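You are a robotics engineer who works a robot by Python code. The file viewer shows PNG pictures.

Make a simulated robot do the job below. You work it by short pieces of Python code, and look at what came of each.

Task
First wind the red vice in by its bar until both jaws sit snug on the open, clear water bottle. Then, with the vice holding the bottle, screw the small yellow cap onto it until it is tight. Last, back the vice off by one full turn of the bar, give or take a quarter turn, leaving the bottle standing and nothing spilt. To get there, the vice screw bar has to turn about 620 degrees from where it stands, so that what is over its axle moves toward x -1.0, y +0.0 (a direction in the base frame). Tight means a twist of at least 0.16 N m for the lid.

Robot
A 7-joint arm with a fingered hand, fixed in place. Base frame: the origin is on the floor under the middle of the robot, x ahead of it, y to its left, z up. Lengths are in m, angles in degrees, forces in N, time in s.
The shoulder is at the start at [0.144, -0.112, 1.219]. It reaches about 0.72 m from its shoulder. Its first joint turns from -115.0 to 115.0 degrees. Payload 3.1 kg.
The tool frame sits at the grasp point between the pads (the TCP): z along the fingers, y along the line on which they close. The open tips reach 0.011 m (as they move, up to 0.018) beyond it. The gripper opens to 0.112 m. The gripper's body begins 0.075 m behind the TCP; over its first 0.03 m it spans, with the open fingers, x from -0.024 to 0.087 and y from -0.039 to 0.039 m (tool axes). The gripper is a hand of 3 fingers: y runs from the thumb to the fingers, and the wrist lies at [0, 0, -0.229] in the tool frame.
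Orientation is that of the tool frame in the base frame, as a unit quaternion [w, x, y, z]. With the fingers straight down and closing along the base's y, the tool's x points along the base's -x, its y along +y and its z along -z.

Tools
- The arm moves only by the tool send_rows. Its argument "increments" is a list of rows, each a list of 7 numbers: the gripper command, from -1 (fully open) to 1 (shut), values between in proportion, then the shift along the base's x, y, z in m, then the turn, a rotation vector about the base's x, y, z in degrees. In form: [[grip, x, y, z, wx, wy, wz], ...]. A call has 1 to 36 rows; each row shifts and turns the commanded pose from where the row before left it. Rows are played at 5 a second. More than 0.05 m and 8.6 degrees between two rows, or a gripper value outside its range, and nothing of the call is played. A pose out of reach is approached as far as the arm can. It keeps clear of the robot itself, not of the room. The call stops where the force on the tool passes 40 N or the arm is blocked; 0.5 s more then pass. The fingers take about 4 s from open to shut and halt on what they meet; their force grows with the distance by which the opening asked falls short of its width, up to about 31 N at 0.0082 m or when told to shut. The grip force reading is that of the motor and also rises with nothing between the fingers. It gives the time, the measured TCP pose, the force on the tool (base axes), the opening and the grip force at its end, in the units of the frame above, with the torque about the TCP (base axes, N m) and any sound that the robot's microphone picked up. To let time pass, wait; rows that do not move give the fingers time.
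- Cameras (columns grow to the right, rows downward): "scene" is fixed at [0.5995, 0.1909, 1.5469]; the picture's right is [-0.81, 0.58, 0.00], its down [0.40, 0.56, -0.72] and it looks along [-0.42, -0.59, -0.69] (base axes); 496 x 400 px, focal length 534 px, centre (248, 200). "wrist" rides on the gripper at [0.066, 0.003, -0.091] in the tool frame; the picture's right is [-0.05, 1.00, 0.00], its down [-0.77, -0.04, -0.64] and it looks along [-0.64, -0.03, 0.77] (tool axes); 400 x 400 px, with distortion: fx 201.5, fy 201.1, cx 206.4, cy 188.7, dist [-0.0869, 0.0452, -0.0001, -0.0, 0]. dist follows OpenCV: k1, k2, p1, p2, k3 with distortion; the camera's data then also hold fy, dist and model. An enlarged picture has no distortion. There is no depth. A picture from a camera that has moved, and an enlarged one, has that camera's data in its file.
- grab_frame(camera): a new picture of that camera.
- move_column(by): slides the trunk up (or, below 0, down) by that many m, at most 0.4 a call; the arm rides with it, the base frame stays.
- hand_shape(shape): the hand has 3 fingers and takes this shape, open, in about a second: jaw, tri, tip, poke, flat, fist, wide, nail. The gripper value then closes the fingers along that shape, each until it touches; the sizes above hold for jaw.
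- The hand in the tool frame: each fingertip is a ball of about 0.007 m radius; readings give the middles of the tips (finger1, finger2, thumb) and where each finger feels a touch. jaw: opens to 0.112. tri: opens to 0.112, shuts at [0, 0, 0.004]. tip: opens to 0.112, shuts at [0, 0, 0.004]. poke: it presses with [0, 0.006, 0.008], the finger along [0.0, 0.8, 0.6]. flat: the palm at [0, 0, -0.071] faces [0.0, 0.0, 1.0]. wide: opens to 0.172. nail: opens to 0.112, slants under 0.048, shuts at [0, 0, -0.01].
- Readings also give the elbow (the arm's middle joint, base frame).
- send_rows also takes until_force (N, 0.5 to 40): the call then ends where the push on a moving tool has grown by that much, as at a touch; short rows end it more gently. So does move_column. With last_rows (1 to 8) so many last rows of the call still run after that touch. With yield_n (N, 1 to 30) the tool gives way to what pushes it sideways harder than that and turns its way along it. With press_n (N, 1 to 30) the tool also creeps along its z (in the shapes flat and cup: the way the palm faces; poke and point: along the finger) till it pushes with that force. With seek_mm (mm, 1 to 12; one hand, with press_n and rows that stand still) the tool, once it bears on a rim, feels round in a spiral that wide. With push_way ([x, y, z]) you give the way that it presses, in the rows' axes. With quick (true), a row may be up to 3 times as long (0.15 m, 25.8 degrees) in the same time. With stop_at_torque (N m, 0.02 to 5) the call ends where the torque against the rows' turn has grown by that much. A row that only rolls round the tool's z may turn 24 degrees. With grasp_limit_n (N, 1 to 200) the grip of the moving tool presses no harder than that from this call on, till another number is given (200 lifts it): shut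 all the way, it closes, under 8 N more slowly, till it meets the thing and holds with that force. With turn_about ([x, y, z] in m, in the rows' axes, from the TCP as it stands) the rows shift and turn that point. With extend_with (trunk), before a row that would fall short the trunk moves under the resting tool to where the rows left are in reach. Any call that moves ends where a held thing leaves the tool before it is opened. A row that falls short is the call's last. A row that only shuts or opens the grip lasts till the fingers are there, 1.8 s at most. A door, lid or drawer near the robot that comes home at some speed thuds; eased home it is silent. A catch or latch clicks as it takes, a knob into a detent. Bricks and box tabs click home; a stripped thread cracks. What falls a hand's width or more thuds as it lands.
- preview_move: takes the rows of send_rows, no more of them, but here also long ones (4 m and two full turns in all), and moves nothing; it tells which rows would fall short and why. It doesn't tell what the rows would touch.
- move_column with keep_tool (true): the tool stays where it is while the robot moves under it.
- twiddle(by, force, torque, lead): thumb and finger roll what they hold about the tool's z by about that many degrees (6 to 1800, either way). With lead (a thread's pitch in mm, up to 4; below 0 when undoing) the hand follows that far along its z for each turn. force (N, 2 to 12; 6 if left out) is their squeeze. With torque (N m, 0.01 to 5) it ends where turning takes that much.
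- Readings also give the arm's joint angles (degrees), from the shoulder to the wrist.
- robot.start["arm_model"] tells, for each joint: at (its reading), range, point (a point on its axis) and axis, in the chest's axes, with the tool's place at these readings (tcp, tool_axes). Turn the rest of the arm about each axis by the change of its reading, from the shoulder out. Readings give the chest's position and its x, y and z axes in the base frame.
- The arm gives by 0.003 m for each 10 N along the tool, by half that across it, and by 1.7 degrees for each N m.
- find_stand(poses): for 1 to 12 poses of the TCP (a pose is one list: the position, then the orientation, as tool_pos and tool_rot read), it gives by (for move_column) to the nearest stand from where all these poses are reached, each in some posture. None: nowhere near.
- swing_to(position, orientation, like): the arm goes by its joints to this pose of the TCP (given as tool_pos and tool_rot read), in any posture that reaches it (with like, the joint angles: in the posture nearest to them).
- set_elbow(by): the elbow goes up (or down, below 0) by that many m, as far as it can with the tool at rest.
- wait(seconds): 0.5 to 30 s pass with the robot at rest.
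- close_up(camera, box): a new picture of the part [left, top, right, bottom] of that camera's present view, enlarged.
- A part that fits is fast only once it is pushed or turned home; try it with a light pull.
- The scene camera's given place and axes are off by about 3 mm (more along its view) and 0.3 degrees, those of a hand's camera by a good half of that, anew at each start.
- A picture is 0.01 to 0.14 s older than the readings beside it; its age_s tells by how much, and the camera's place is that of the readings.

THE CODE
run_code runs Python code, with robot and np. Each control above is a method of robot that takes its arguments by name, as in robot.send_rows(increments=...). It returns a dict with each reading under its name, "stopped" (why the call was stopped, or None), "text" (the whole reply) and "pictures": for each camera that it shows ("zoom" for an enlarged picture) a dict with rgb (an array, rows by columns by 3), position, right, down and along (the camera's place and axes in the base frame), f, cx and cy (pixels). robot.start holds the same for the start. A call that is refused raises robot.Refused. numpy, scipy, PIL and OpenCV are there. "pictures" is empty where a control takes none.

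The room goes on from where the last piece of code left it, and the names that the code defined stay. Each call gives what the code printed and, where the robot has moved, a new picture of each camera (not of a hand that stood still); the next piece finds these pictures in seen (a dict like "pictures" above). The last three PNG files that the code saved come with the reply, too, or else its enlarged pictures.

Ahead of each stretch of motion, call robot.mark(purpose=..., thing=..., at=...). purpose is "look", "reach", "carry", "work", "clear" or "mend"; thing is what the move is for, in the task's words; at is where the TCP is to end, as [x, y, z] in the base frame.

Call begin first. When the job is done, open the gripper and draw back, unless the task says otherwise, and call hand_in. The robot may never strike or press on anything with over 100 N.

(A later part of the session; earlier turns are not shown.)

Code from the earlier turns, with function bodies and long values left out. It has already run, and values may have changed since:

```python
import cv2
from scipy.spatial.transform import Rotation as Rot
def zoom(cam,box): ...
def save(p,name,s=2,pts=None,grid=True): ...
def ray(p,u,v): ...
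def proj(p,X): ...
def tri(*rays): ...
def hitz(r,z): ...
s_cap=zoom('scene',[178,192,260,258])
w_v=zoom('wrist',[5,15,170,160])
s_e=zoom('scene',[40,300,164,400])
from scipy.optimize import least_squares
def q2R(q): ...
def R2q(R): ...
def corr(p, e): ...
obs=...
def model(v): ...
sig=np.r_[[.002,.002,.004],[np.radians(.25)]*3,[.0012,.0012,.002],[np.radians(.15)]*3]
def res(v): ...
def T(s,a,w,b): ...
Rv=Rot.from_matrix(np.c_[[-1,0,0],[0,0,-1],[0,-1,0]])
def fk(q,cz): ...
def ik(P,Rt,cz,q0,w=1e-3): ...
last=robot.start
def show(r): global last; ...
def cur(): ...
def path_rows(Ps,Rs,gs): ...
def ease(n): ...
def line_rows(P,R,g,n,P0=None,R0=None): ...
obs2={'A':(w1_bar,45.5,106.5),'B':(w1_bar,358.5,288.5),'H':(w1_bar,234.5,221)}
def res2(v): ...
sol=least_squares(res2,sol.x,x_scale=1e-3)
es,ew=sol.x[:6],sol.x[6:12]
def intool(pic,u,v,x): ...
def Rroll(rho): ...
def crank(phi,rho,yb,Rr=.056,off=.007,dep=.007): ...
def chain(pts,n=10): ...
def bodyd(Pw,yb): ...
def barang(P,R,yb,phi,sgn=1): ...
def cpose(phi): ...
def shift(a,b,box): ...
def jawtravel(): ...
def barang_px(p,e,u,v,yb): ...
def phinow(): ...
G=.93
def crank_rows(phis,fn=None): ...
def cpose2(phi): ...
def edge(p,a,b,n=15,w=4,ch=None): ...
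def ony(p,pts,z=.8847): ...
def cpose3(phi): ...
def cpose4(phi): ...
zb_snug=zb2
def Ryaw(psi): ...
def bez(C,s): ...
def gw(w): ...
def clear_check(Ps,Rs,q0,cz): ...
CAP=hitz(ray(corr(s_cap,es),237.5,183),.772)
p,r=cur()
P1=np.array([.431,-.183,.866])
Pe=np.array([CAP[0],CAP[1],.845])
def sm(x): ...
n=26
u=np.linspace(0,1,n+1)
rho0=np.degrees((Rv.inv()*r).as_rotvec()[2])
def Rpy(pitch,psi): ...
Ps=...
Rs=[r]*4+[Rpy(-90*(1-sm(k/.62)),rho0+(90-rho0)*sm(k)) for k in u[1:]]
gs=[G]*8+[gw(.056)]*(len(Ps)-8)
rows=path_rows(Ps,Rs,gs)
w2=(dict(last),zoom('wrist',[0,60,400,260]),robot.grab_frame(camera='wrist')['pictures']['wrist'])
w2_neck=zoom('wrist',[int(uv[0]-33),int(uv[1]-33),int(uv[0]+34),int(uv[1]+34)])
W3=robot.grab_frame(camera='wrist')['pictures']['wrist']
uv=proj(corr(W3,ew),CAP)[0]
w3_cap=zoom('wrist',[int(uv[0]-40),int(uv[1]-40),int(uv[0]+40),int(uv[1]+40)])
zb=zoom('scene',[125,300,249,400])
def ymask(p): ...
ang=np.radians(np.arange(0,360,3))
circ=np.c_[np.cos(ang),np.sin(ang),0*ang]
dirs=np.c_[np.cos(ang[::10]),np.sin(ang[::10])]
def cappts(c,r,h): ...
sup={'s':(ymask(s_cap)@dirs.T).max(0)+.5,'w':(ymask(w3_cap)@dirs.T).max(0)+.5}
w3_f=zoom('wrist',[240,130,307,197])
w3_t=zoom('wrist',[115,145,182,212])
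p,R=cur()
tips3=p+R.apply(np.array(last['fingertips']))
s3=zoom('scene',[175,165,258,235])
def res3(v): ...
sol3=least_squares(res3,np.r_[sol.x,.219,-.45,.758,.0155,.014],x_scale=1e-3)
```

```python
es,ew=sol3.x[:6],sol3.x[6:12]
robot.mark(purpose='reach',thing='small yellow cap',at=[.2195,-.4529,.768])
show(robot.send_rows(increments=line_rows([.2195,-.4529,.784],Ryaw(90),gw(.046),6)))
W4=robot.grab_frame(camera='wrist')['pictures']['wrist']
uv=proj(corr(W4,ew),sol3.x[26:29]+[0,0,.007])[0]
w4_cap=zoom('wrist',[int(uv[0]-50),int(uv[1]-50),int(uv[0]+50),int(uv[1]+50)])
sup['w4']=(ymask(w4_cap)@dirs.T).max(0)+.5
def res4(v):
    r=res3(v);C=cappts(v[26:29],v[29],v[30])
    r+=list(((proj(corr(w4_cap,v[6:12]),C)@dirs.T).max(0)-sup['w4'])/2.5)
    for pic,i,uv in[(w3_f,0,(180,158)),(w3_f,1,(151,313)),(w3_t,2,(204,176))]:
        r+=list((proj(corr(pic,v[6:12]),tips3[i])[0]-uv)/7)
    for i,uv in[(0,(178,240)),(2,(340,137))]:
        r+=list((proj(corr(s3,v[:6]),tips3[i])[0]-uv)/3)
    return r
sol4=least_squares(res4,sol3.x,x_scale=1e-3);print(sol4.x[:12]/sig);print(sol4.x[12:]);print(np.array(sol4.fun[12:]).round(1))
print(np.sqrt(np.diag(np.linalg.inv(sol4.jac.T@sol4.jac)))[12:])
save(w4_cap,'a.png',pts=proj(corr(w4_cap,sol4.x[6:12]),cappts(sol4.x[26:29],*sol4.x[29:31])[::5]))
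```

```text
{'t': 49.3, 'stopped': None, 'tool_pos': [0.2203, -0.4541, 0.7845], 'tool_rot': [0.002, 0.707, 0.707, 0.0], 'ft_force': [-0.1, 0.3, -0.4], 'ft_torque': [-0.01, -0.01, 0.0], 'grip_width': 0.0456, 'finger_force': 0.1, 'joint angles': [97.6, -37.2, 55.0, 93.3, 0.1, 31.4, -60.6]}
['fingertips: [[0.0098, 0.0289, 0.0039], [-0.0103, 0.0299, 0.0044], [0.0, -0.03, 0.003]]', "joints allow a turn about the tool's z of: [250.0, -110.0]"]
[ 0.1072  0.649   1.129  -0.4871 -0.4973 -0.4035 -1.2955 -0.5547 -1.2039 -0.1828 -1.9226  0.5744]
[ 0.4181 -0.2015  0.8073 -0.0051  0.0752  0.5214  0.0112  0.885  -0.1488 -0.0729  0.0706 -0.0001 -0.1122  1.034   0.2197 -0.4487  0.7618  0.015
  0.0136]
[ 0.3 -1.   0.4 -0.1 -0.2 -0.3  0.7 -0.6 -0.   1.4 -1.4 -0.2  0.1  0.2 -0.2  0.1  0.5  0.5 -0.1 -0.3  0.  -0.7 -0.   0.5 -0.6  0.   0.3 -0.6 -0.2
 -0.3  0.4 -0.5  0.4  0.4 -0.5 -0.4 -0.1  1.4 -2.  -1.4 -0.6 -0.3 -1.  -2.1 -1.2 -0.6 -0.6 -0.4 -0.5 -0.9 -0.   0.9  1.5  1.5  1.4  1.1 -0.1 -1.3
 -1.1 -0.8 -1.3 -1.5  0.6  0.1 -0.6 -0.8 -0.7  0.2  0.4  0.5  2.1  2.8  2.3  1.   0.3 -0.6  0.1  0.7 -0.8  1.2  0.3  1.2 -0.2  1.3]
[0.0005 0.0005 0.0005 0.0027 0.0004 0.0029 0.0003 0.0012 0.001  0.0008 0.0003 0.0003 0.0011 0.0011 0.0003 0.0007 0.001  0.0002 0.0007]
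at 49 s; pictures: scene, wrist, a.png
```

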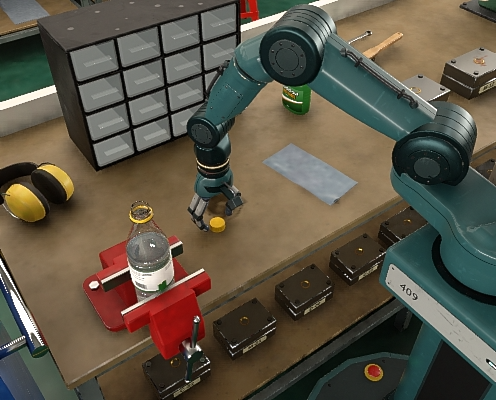

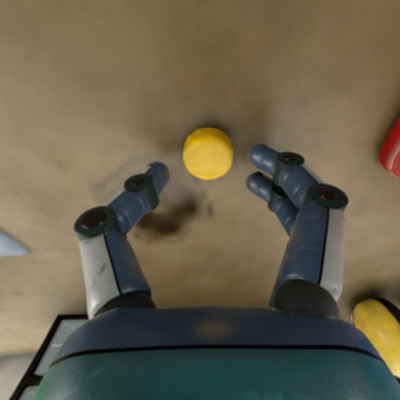

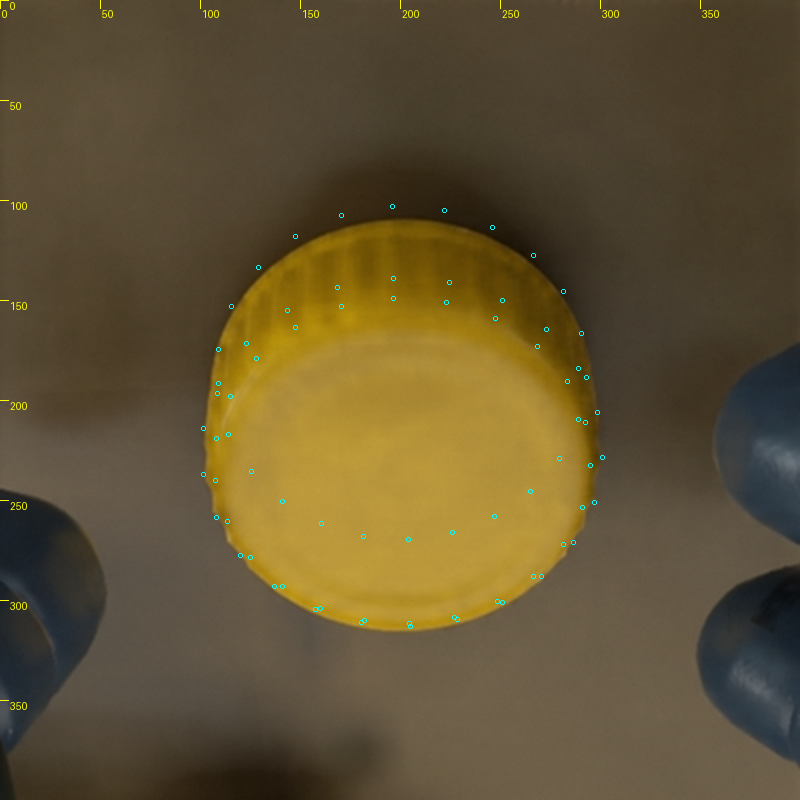

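```python
def pn(pic,e):
    q=dict(pic);R=Rot.from_rotvec(e[3:]);q['position']=pic['position']+e[:3]
    for k in('right','down','along'):q[k]=R.apply(pic[k])
    return q
sn6=np.r_[[.0005]*3,[np.radians(.12)]*3]
def res5(v):
    e_s,e_w=v[:6],v[6:12];P=model(v[12:26]);C=cappts(v[26:29],v[29],v[30]);nz=v[33:].reshape(-1,6)
    r=list(v[:12]/sig)+list((nz/sn6).ravel())
    Wc=lambda pic,i:pn(corr(pic,e_w),nz[i]);Sc=lambda pic:corr(pic,e_s)
    for k,(s,w) in obs.items():
        r+=list(proj(Sc(s[0]),P[k])[0]-s[1:])+list(proj(Wc(w[0],0),P[k])[0]-w[1:])
    for k,w in obs2.items(): r+=list(proj(Wc(w[0],1),P[k])[0]-w[1:])
    bc=[v[31],v[32],v[28]]
    r+=list((proj(Sc(s_e),bc)[0]-(107,333))/1.5)+list((proj(Wc(w_v,0),bc)[0]-(316,342))/1.5)
    for pic,k in[(Sc(s_cap),'s'),(Wc(w3_cap,2),'w'),(Wc(w4_cap,3),'w4')]: r+=list(((proj(pic,C)@dirs.T).max(0)-sup[k])/1.2)
    for pic,i,uv in[(w3_f,0,(180,158)),(w3_f,1,(151,313)),(w3_t,2,(204,176))]: r+=list((proj(corr(pic,e_w),tips3[i])[0]-uv)/8)
    for i,uv in[(0,(178,240)),(2,(340,137))]: r+=list((proj(Sc(s3),tips3[i]+nz[2,:3])[0]-uv)/3)
    return r
sol5=least_squares(res5,np.r_[sol4.x,.595,-.305,np.zeros(24)],x_scale=1e-3);print(sol5.x[:12]/sig);print(sol5.x[12:33]);print(np.array(sol5.fun[12:]).round(1))
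print(np.sqrt(np.diag(np.linalg.inv(sol5.jac.T@sol5.jac)))[12:33])
```

```text
[ 0.3433 -0.038   1.0833 -0.9185 -0.7914 -0.8806 -1.7257 -0.0154 -1.3096 -0.0043 -0.8518  0.0041]
[ 0.4185 -0.201   0.8073 -0.0025  0.0755  0.5192  0.0111  0.8849 -0.149  -0.0732  0.0706 -0.0001 -0.1123  1.0343  0.2192 -0.4513  0.7583  0.0156
  0.0129  0.5947 -0.3052]
[ 0.1  0.1 -0.2  0.2  0.3 -0.   0.6  0.  -0.2 -0.  -0.2  0.2 -0.3 -1.3  0.9 -1.   0.7 -0.3 -0.2  1.2 -0.4  0.7  0.1 -0.1  0.4 -1.2  0.8  0.3  0.
 -0.3  0.6 -0.4 -0.   1.2 -1.5  0.1  0.1  0.2 -0.1  0.1  0.5  0.5 -0.1 -0.2 -0.  -0.9  0.1  0.5 -0.6  0.1  0.2 -0.6 -0.2 -0.4  0.5 -0.4  0.3 -0.4
 -0.3 -0.7  0.1  1.3 -0.  -0.   0.1 -0.1 -1.4 -0.9 -0.   0.3 -0.4 -1.5 -0.2 -0.1 -0.6 -0.6 -0.5 -0.5  0.5  0.5  0.4 -0.   0.2  0.9  0.3 -0.9  0.3
  1.3  0.  -1.   0.3  0.4 -0.4 -0.3 -0.3  1.   0.4 -1.2  0.1  0.8  0.2 -0.6  0.4 -1.2  0.2  0.  -0.4  0.3  0.9 -0.2  0.4 -0.1]
[0.0006 0.0007 0.0008 0.0031 0.0004 0.0028 0.0003 0.0013 0.001  0.0008 0.0003 0.0003 0.0012 0.0012 0.0005 0.0008 0.001  0.0001 0.0005 0.001  0.0014]
at 49 s; pictures: none, as the robot has not moved
```

```python
es,ew=sol5.x[:6],sol5.x[6:12]
robot.mark(purpose='reach',thing='small yellow cap',at=[.2188,-.4513,.770])
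show(robot.send_rows(increments=line_rows([.2188,-.4516,.770],Ryaw(90),gw(.040),4),until_force=4))
print(last['stopped'])
if last['stopped'] is None:
    show(robot.send_rows(increments=[[1,0,0,0,0,0,0]]*3,grasp_limit_n=15))
w5=zoom('wrist',[155,120,265,230]);s5=zoom('scene',[175,185,258,252])
save(w5,'a.png');save(s5,'b.png')
```

```text
{'t': 50.9, 'stopped': "stopped in row 4: the force on the tool changed by as much as was asked; the commanded pose now lies on the row's line, as far along as the tool got", 'tool_pos': [0.2191, -0.4508, 0.7713], 'tool_rot': [0.002, 0.707, 0.707, 0.0], 'ft_force': [0.6, -0.4, 0.2], 'ft_torque': [0.0, -0.02, -0.01], 'grip_width': 0.0395, 'finger_force': 0.0, 'joint angles': [97.5, -37.2, 56.7, 93.7, 0.1, 29.4, -60.6]}
['fingertips: [[0.0093, 0.0274, 0.0038], [-0.0098, 0.0277, 0.0053], [-0.0003, -0.0283, 0.0038]]', "joints allow a turn about the tool's z of: [240.0, -110.0]", "stopped in row 4: the force on the tool changed by as much as was asked; the commanded pose now lies on the row's line, as far along as the tool got"]
stopped in row 4: the force on the tool changed by as much as was asked; the commanded pose now lies on the row's line, as far along as the tool got
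at 51 s; pictures: scene, wrist, a.png, b.png
```

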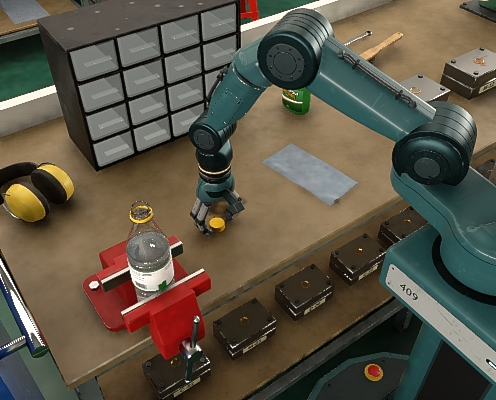

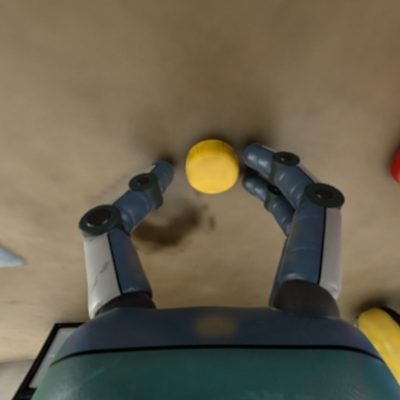

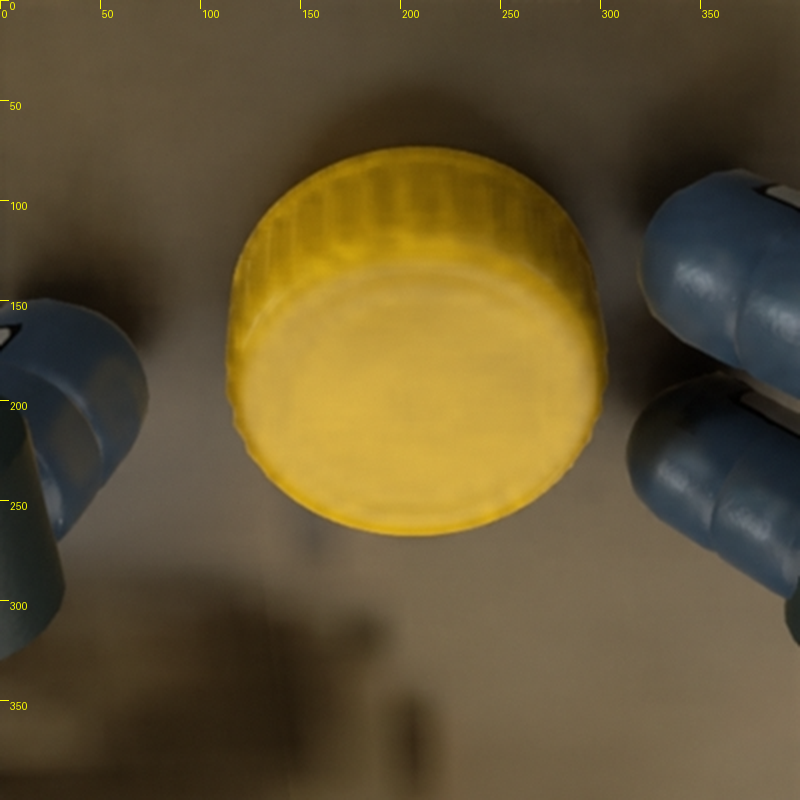

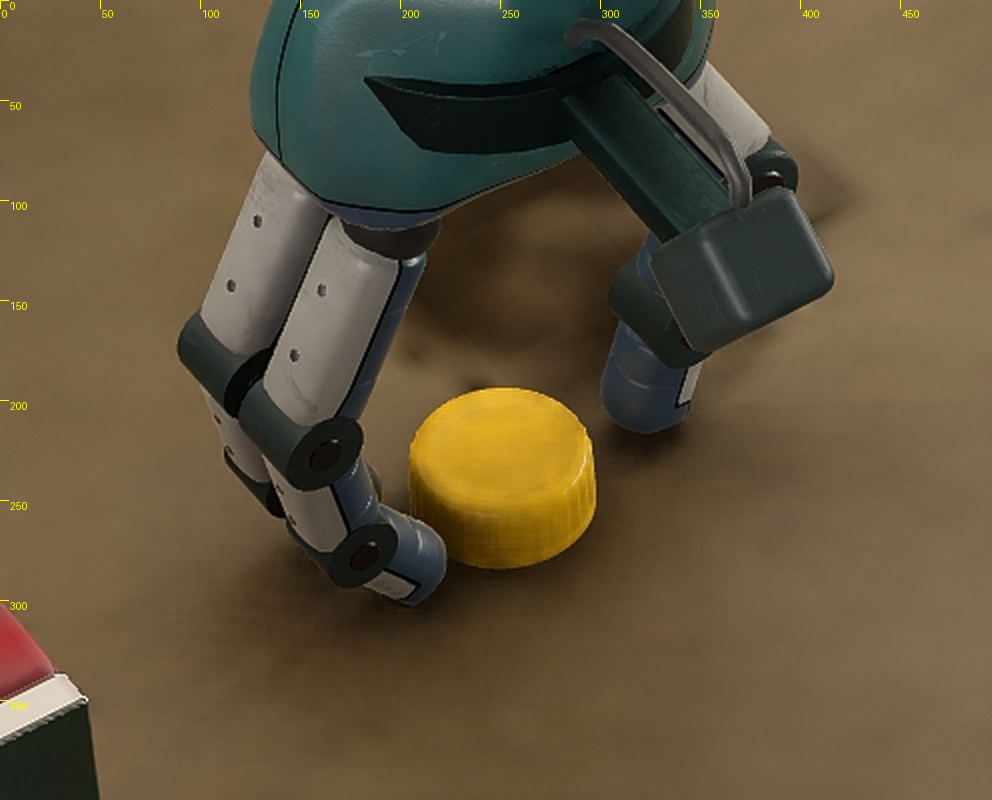

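```python
show(robot.send_rows(increments=[[1,0,0,0,0,0,0]]*2,grasp_limit_n=15))
w6=zoom('wrist',[155,120,265,230]);s6=zoom('scene',[175,185,258,252])
save(w6,'a.png');save(s6,'b.png')
```

```text
{'t': 52.3, 'stopped': None, 'tool_pos': [0.2191, -0.4508, 0.7713], 'tool_rot': [0.002, 0.707, 0.707, 0.0], 'ft_force': [0.0, 0.4, 0.8], 'ft_torque': [-0.04, -0.01, 0.01], 'grip_width': 0.0244, 'finger_force': 9.8, 'joint angles': [97.5, -37.2, 56.7, 93.7, 0.1, 29.4, -60.5]}
['mean force: [0.04, -0.22, 0.36]', 'fingertips: [[0.0101, 0.0201, 0.0035], [-0.0105, 0.0178, 0.0036], [0.0004, -0.0196, 0.0025]]', 'touch: [[0.0082, 0.0164, 0.0035], [-0.0069, 0.0149, 0.0044], [0.0009, -0.0142, 0.0028]]', "joints allow a turn about the tool's z of: [240.0, -110.0]"]
at 52 s; pictures: scene, wrist, a.png, b.png
```

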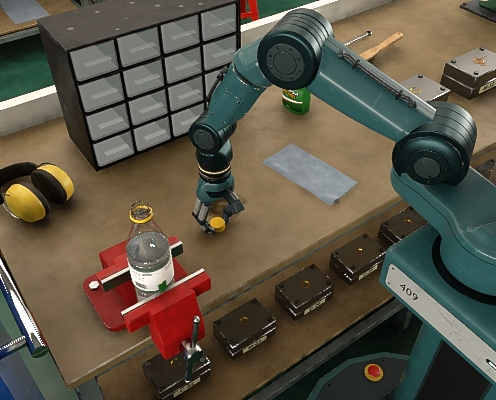

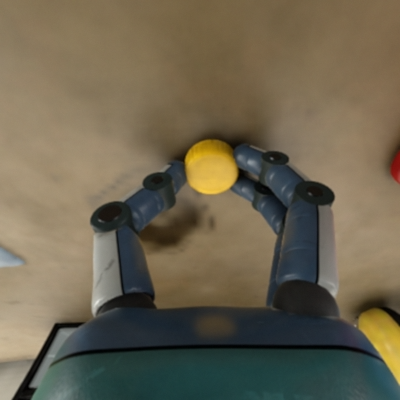

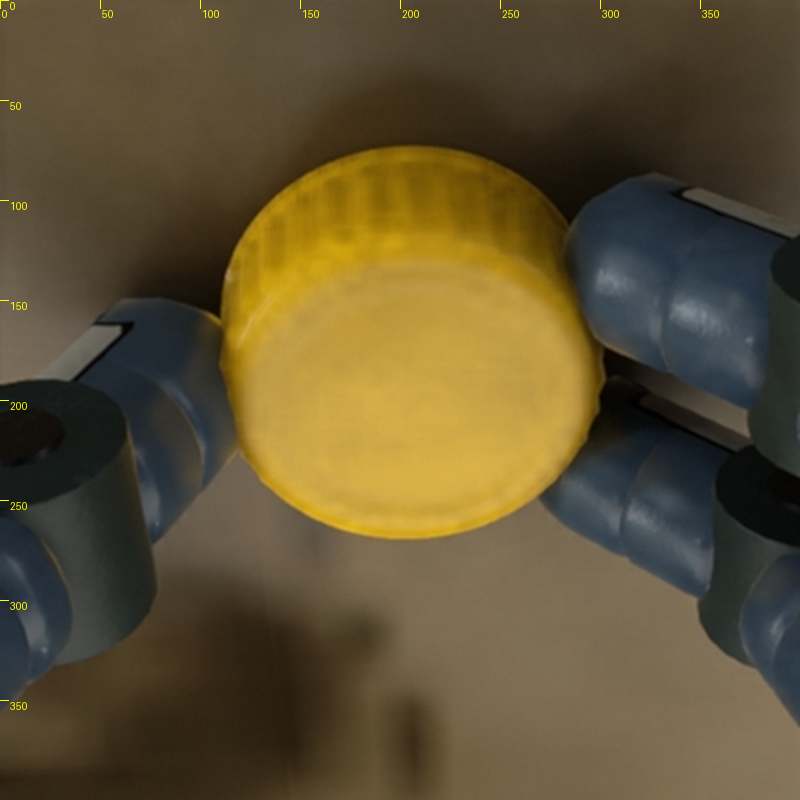

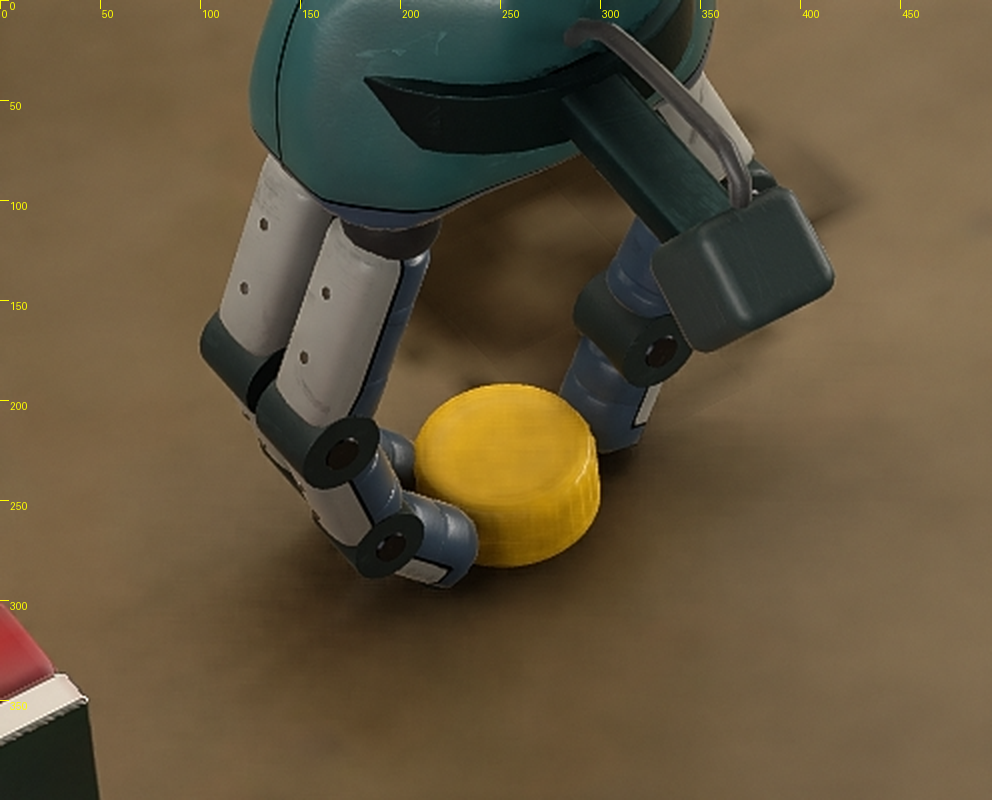

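```python
NECK=model(sol5.x[12:26])['N']+[0,-.0041,0];print(NECK)
p,r=cur();Pe=NECK+[0,0,.013+.016]
n=22;u=np.linspace(0,1,n+1)
Ps=[p,p+[0,0,.004],p+[0,0,.012]]+[bez([p+[0,0,.012],p+[0,0,.12],[.24,-.44,1.10],[.39,-.335,1.12],Pe],sm(k)) for k in u[1:]]
Rs=[r]*3+[Ryaw(90-120*sm(k)) for k in u[1:]]
rows=path_rows(Ps,Rs,1)
print(np.linalg.norm(np.array(rows)[:,1:4],axis=1).max(),np.linalg.norm(np.array(rows)[:,4:],axis=1).max())
print(np.array(Ps)[::3]);print(clear_check(Ps[::3],Rs[::3],last['joint angles'],last['chest position'][2])[:,:3].round(3))
pv=robot.preview_move(increments=rows)['text'];print(pv)
if pv.startswith('every'):
    robot.mark(purpose='carry',thing='small yellow cap',at=(NECK+[0,0,.010]).tolist())
    show(robot.send_rows(increments=rows))
    w7=zoom('wrist',[155,100,265,210]);s7=zoom('scene',[100,170,183,237])
    save(w7,'a.png',pts=proj(corr(w7,ew),NECK+circ[::6]*.0125));save(s7,'b.png',pts=proj(corr(s7,es),NECK+circ[::6]*.0125))
```

```text
[ 0.4181 -0.3174  1.0343]
0.02985888058245805 6.806912096168287
[[ 0.2191 -0.4508  0.7713]
 [ 0.2192 -0.4508  0.7948]
 [ 0.2223 -0.4489  0.8496]
 [ 0.236  -0.4401  0.928 ]
 [ 0.2676 -0.4192  1.0082]
 [ 0.3152 -0.387   1.0652]
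 [ 0.3655 -0.3527  1.0869]
 [ 0.402  -0.328   1.0801]
 [ 0.4181 -0.3174  1.0633]]
[[ 0.137  0.083  0.   ]
 [ 0.137  0.083  0.   ]
 [ 0.135  0.08   0.   ]
 [ 0.137  0.095  0.   ]
 [ 0.099  0.124  0.   ]
 [ 0.062  0.162  0.   ]
 [ 0.026  0.181  0.   ]
 [ 0.01   0.174  0.   ]
 [-0.007  0.157  0.   ]]
every row is in reach
fingertips at the last pose, as now bent (base frame): [[0.399, -0.305, 1.06], [0.417, -0.297, 1.06], [0.427, -0.334, 1.061]]
{'t': 58.2, 'stopped': None, 'tool_pos': [0.4159, -0.3195, 1.063], 'tool_rot': [0.0, -0.261, 0.965, -0.003], 'ft_force': [-0.5, 0.0, -0.2], 'ft_torque': [-0.01, 0.0, -0.04], 'grip_width': 0.0235, 'finger_force': 10.5, 'joint angles': [77.0, -47.9, 28.6, 64.4, -0.3, 86.7, -149.3]}
['fingertips: [[0.0101, 0.0201, 0.0035], [-0.0105, 0.0178, 0.0036], [0.0005, -0.019, 0.0033]]', 'touch: [[0.0077, 0.0162, 0.0031], [-0.0071, 0.0153, 0.0039], [0.0006, -0.0145, 0.0025]]', "joints allow a turn about the tool's z of: [330.0, -20.0]"]
at 58 s; pictures: scene, wrist, a.png, b.png
```

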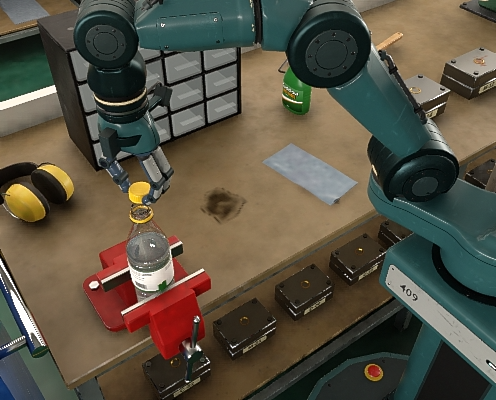

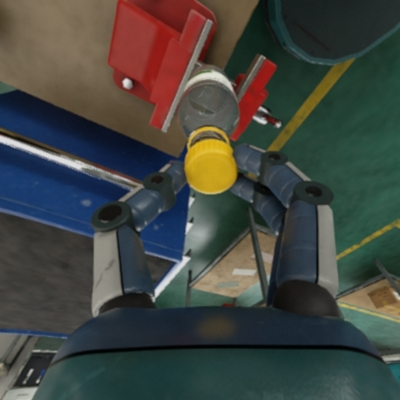

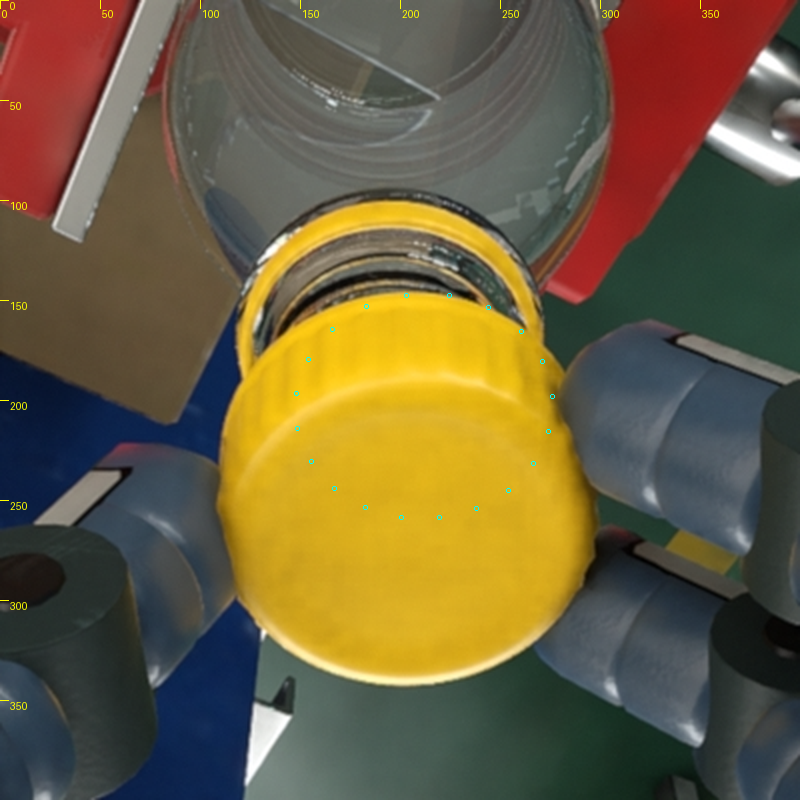

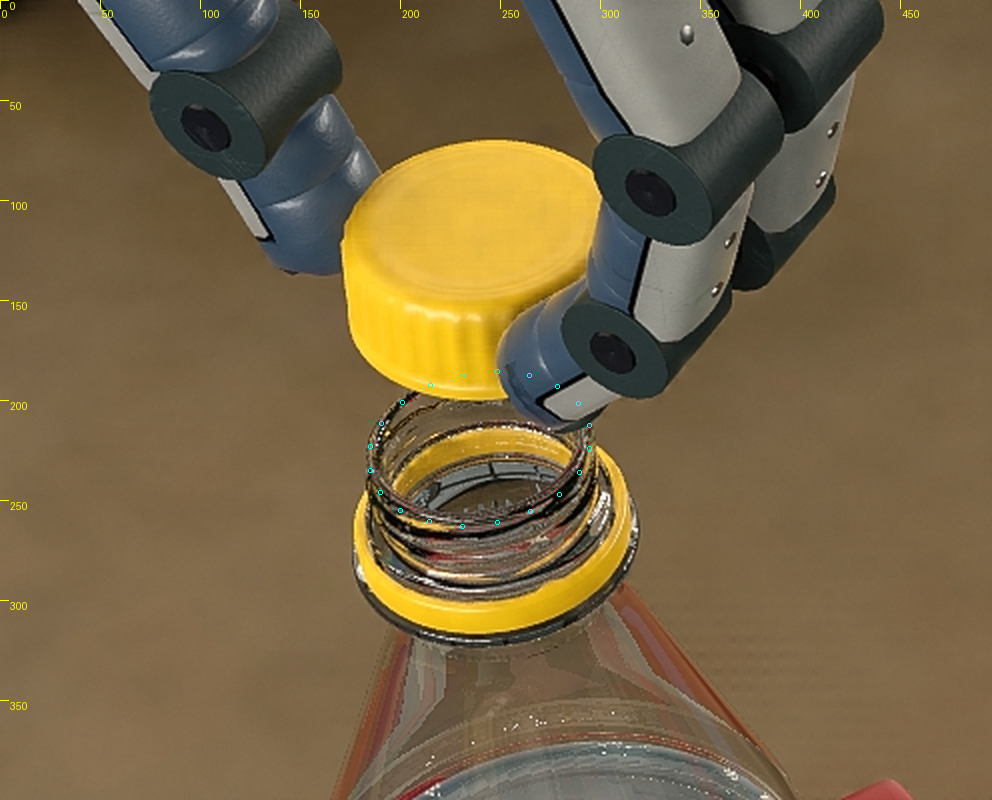

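```python
dd=np.c_[np.cos(np.radians(np.arange(0,360,1))),np.sin(np.radians(np.arange(0,360,1)))]
def sd(pic,P3,pts): return (pts@dd.T-(proj(pic,P3)@dd.T).max(0)).max(1)
def ycont(p):
    im=p['rgb'].astype(np.float32);y=(im[...,0]+im[...,1])/2-im[...,2]
    y=cv2.resize(y,None,fx=3,fy=3,interpolation=cv2.INTER_CUBIC)
    cs,_=cv2.findContours((y>85).astype(np.uint8),cv2.RETR_LIST,cv2.CHAIN_APPROX_NONE)
    return (np.vstack([c[:,0,:] for c in cs if len(c)>100]).astype(float)[::6]+.5)/3
def capshape(r,h,ch=.0012): return np.vstack([circ*r,circ*r+[0,0,h-ch],circ*(r-ch*.3)+[0,0,h-ch*.3],circ*(r-ch)+[0,0,h]])
def fitcap(wp,sp,c0,n0,verbose=True,x0=None,thr=(9,4,2.5)):
    cw,cs=ycont(wp),ycont(sp)
    def geo(v):
        C=v[:3]+Rot.from_rotvec([v[3],v[4],0]).apply(capshape(v[11],v[12]));Rg=np.vstack([v[5:8]+circ*v[13],v[5:8]+circ*v[13]-[0,0,v[14]]])
        return C,Rg,pn(corr(wp,ew),np.r_[v[8:11],0,0,0]),corr(sp,es)
    v=np.r_[c0,0,0,n0,0,0,0,.0156,.0131,.0156,.0035] if x0 is None else x0
    for th in thr:
        C,Rg,W,S=geo(v);sel=[]
        for pic,c in((W,cw),(S,cs)):
            a=sd(pic,C,c);b=sd(pic,Rg,c)
            sel+=[c[(abs(a)<th)],c[(abs(b)<th)&(a>th)]]
        def f(v):
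            C,Rg,W,S=geo(v)
            return np.r_[sd(W,C,sel[0]),sd(W,Rg,sel[1]),sd(S,C,sel[2]),sd(S,Rg,sel[3]),v[8:11]/.002*3,(v[7]-n0[2])/.001*3,(v[11:15]-[.0156,.0131,.0156,.0035])/.0002*3]
        s=least_squares(f,v,x_scale=1e-3,loss='soft_l1',f_scale=.7);v=s.x
    C,Rg,W,S=geo(v)
    print([len(x) for x in sel],np.abs(s.fun).mean());print('cap',v[:3],'tilt',np.degrees(v[3:5]),'ring',v[5:8],'cam',v[8:11],v[11:])
    save(wp,'a.png',pts=proj(W,np.vstack([C[:240],Rg])[::4]));save(sp,'b.png',pts=proj(S,np.vstack([C[:240],Rg])[::4]))
    return v
p,R=cur()
x0=np.r_[p+R.apply([0,.001+.0028,.013]),0,0,NECK-[0,0,.0115],R.apply([0,.0028,0]),.0156,.0131,.0156,.0035]
v7=fitcap(w7,s7,None,NECK-[0,0,.0115],x0=x0)
print('cap in tool',R.inv().apply(v7[:3]-v7[8:11]-p),'tool z',R.apply([0,0,1]))
```

```text
[224, 108, 118, 143] 0.7341256643145293
cap [ 0.4134 -0.3187  1.0507] tilt [-8.6776  0.6107] ring [ 0.4185 -0.3169  1.0226] cam [-0.0019  0.0031  0.0026] [0.0155 0.014  0.0157 0.0018]
cap in tool [ 0.0016 -0.0016  0.0149] tool z [ 0.0016 -0.0058 -1.    ]
at 58 s; pictures: a.png, b.png
```

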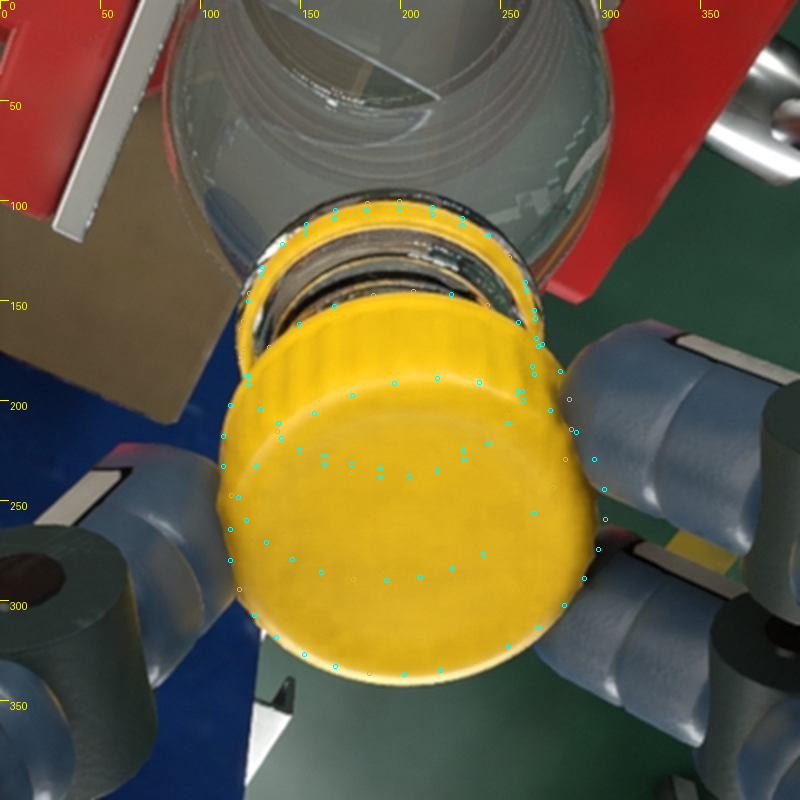

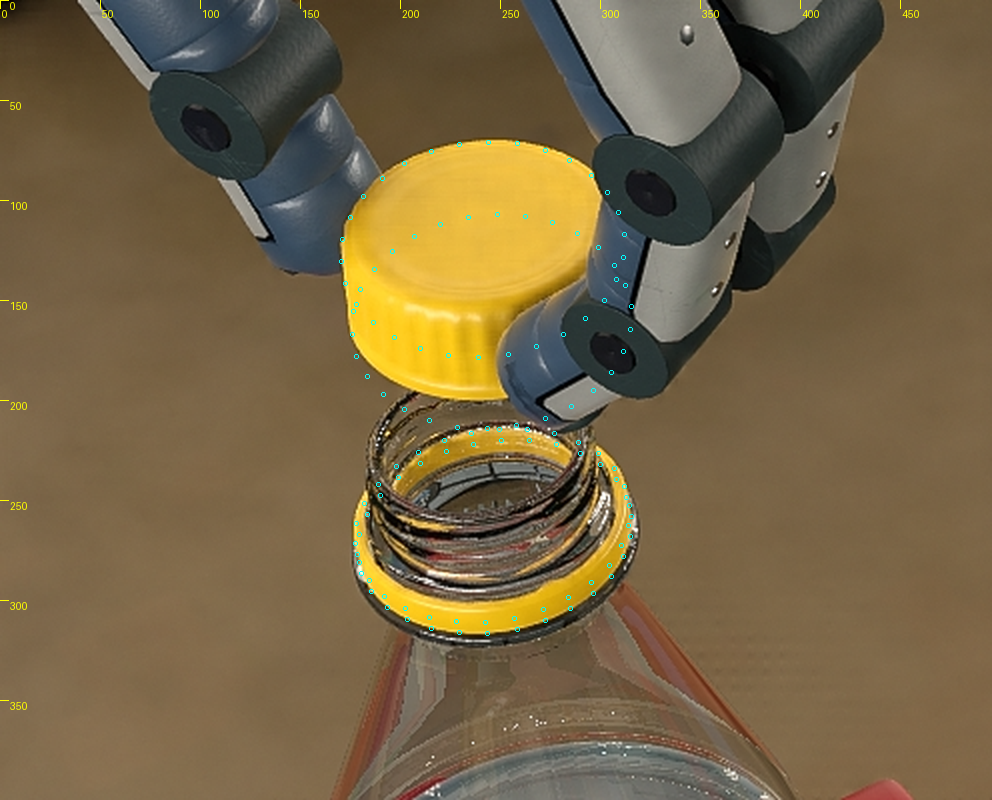

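```python
def seed(wp,sp,sel,x0):
    sel=[np.array(s,float)/2 for s in sel]
    def f(v):
        C=v[:3]+Rot.from_rotvec([v[3],v[4],0]).apply(capshape(v[11],v[12]));Rg=np.vstack([v[5:8]+circ*v[13],v[5:8]+circ*v[13]-[0,0,v[14]]])
        W,S=pn(corr(wp,ew),np.r_[v[8:11],0,0,0]),corr(sp,es)
        return np.r_[sd(W,C,sel[0]),sd(W,Rg,sel[1]),sd(S,C,sel[2]),sd(S,Rg,sel[3]),v[8:11]/.002,(v[7]-x0[7])/.001,(v[11:15]-[.0156,.0131,.0156,.0035])/.0004,v[3:5]/.1]
    return least_squares(f,x0,x_scale=1e-3).x
sel=[[(410,292),(300,324),(510,315),(240,385),(219,490),(250,612),(320,668),(405,686),(500,664),(575,595),(598,515)],
[(390,200),(300,230),(245,305),(238,350),(480,225),(530,290)],
[(490,140),(400,162),(570,153),(350,215),(345,290),(360,348),(420,390),(490,399)],
[(357,545),(380,592),(470,633),(560,615),(620,560),(631,510),(610,462)]]
x1=seed(w7,s7,sel,x0);print(x1)
v7=fitcap(w7,s7,None,NECK-[0,0,.0115],x0=x1,thr=(2.5,2))
print('cap in tool',R.inv().apply(v7[:3]-v7[8:11]-p))
```

```text
[ 0.4127 -0.3199  1.0511  0.0174 -0.0671  0.4179 -0.3185  1.0224 -0.0021  0.0016  0.0004  0.0154  0.0129  0.0155  0.0033]
[210, 109, 136, 120] 0.46263891396835666
cap [ 0.4126 -0.3202  1.0513] tilt [-1.2394 -2.3058] ring [ 0.418  -0.3186  1.0226] cam [-0.0025  0.0013  0.0011] [0.0155 0.0119 0.0157 0.0035]
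cap in tool [ 0.0017 -0.0012  0.0128]
at 58 s; pictures: a.png, b.png
```

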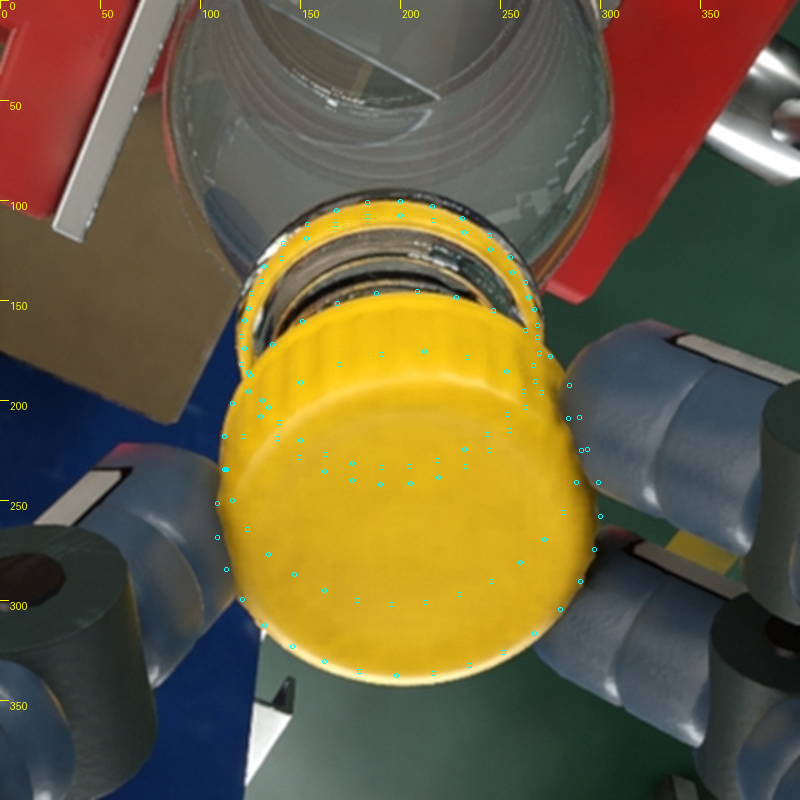

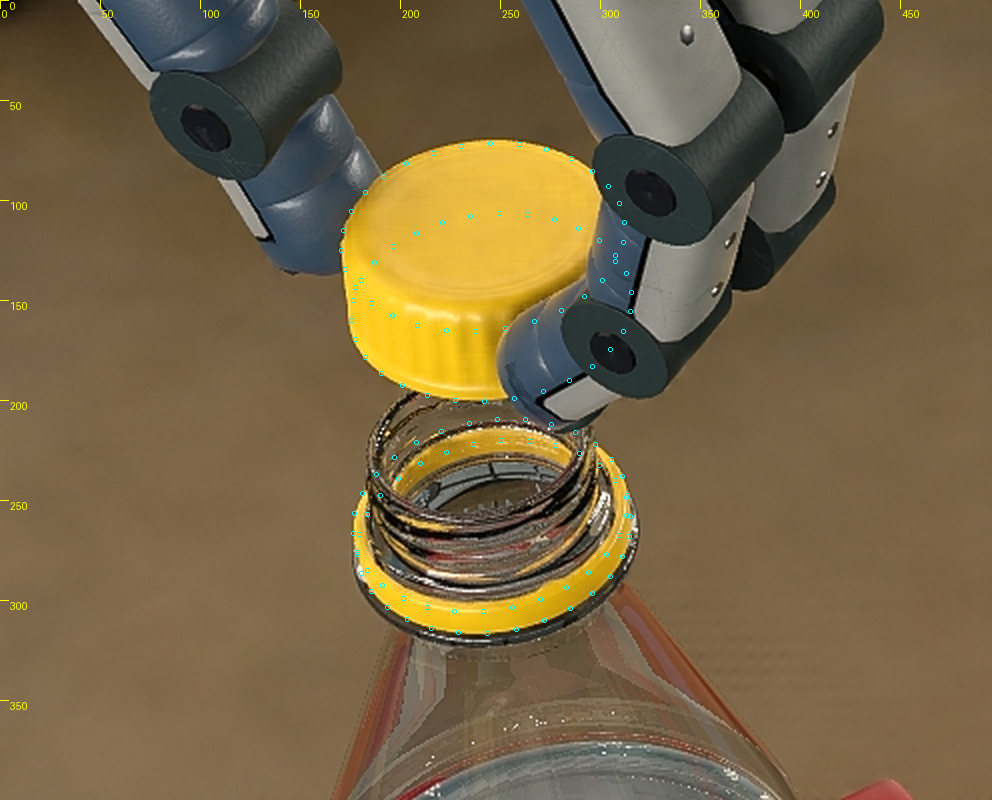

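```python
p,R=cur();pa=p.copy()
show(robot.send_rows(increments=line_rows(p+[.0053,.0015,-.0135],Ryaw(-30),1,4)))
p,R=cur()
w8=zoom('wrist',[155,100,265,210]);s8=zoom('scene',[100,170,183,237])
x=v7.copy();x[:3]+=p-pa;x[12]=.0125
v8=fitcap(w8,s8,None,NECK-[0,0,.0115],x0=x,thr=(5,3,2))
save(w8,'c.png')
```

```text
{'t': 59.5, 'stopped': None, 'tool_pos': [0.4227, -0.3175, 1.0512], 'tool_rot': [0.0, -0.259, 0.966, -0.003], 'ft_force': [-0.2, -0.3, 0.5], 'ft_torque': [-0.02, -0.01, 0.0], 'grip_width': 0.0235, 'finger_force': 10.6, 'joint angles': [77.0, -48.7, 29.7, 65.9, -0.3, 84.2, -148.3]}
['fingertips: [[0.0101, 0.0201, 0.0035], [-0.0105, 0.0178, 0.0036], [0.0005, -0.019, 0.0033]]', 'touch: [[0.0083, 0.0163, 0.0037], [-0.0076, 0.0146, 0.0039], [0.001, -0.014, 0.0027]]', "joints allow a turn about the tool's z of: [330.0, -20.0]"]
[89, 133, 119, 97] 0.47910750676108527
cap [ 0.4192 -0.3178  1.0374] tilt [ 1.7679 -1.3062] ring [ 0.418  -0.3184  1.0227] cam [-0.0028  0.0005  0.    ] [0.0152 0.013  0.0156 0.0035]
at 59 s; pictures: scene, wrist, a.png, b.png, c.png
```

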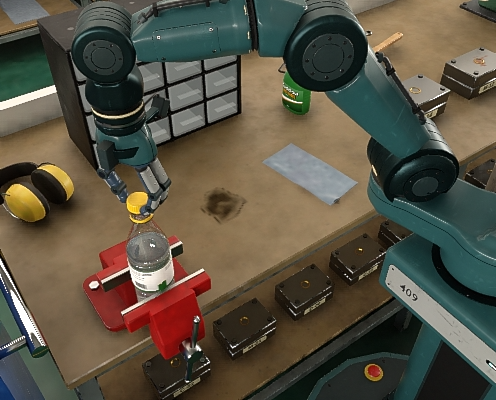

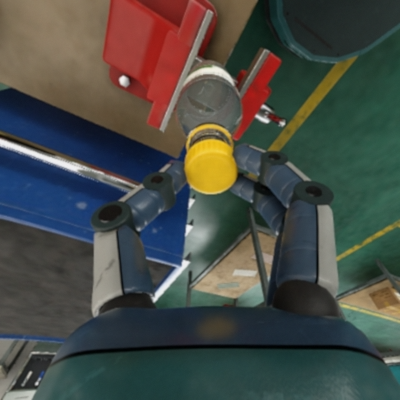

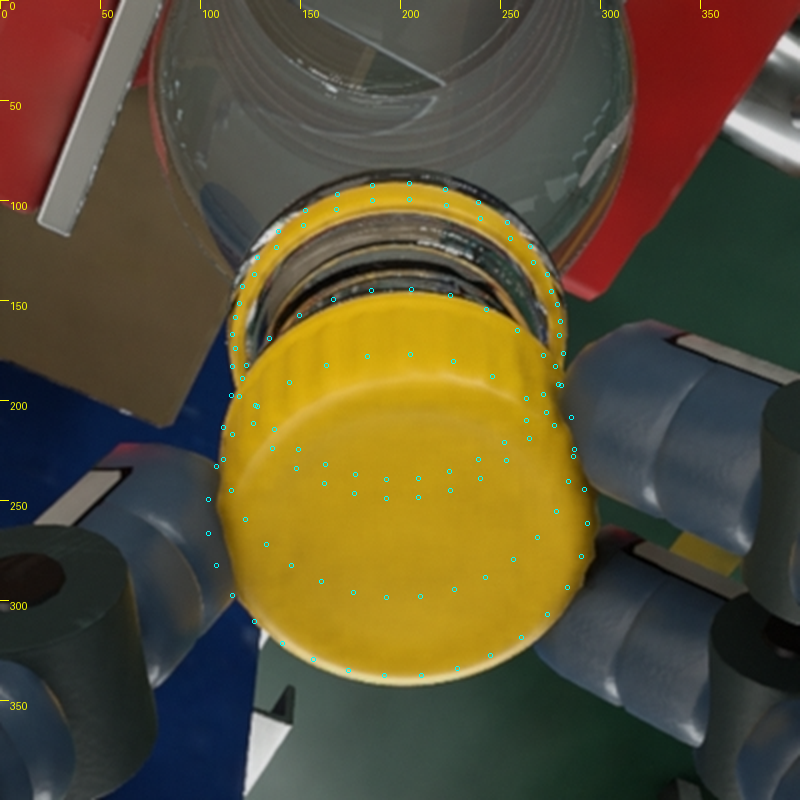

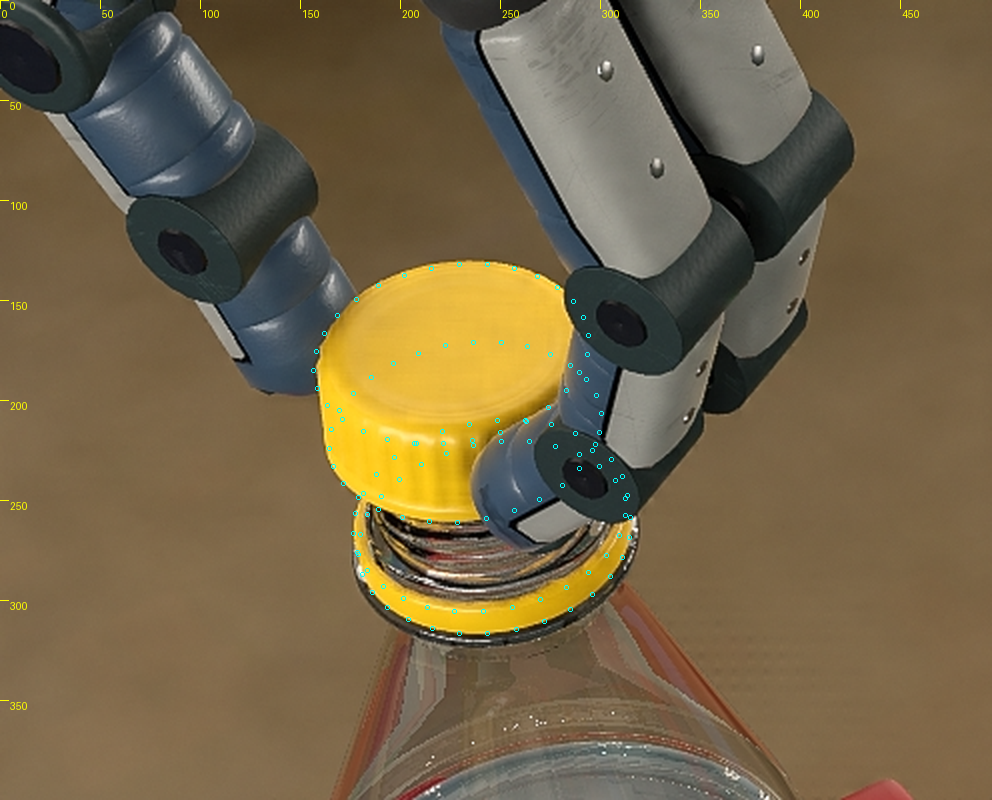

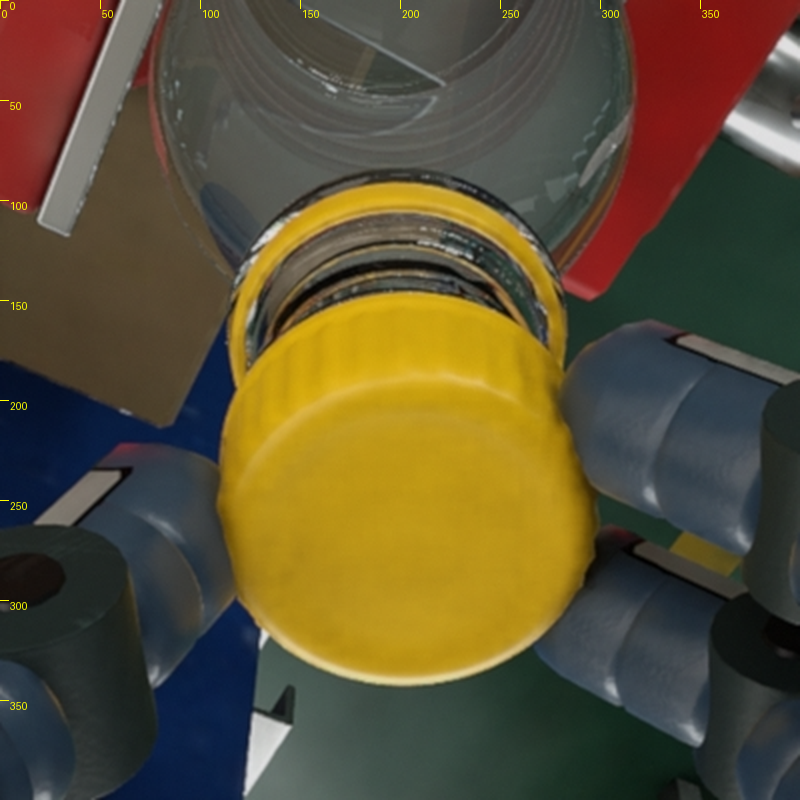

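```python
p,R=cur();pa=p.copy()
rows=[[1,-.0012,-.0005,-.0008,0,0,0],[1,0,0,-.0012,0,0,0]]+[[1,0,0,-.0015,0,0,0]]*8
show(robot.send_rows(increments=rows,until_force=3))
p,R=cur()
w9=zoom('wrist',[155,100,265,210]);s9=zoom('scene',[100,170,183,237])
x=v8.copy();x[:3]+=p-pa;x[11:13]=.0155,.0125;x[3:5]=0,-.03
v9=fitcap(w9,s9,None,NECK-[0,0,.0115],x0=x,thr=(4,3,2))
save(w9,'a.png');save(s9,'b.png')
```

```text
{'t': 62.0, 'stopped': "stopped in row 10: the force on the tool changed by as much as was asked; the commanded pose now lies on the row's line, as far along as the tool got", 'tool_pos': [0.4214, -0.3161, 1.04], 'tool_rot': [-0.002, -0.257, 0.967, 0.0], 'ft_force': [0.4, -1.4, 0.0], 'ft_torque': [0.04, 0.05, -0.03], 'grip_width': 0.0236, 'finger_force': 12.8, 'joint angles': [77.6, -49.3, 30.3, 67.7, -0.2, 82.2, -148.0]}
['fingertips: [[0.0101, 0.0201, 0.0035], [-0.0105, 0.0178, 0.0036], [-0.0004, -0.0192, 0.002]]', 'touch: [[0.0078, 0.0158, 0.003], [-0.0074, 0.014, 0.0038], [0.0013, -0.014, 0.0031]]', "joints allow a turn about the tool's z of: [330.0, -20.0]", "stopped in row 10: the force on the tool changed by as much as was asked; the commanded pose now lies on the row's line, as far along as the tool got"]
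[175, 53, 141, 59] 0.5353972133042443
cap [ 0.4178 -0.3176  1.0268] tilt [-7.6493  0.682 ] ring [ 0.4179 -0.3179  1.0227] cam [-0.0039  0.0005  0.0046] [0.0158 0.0135 0.0152 0.0035]
at 62 s; pictures: scene, wrist, a.png, b.png
```

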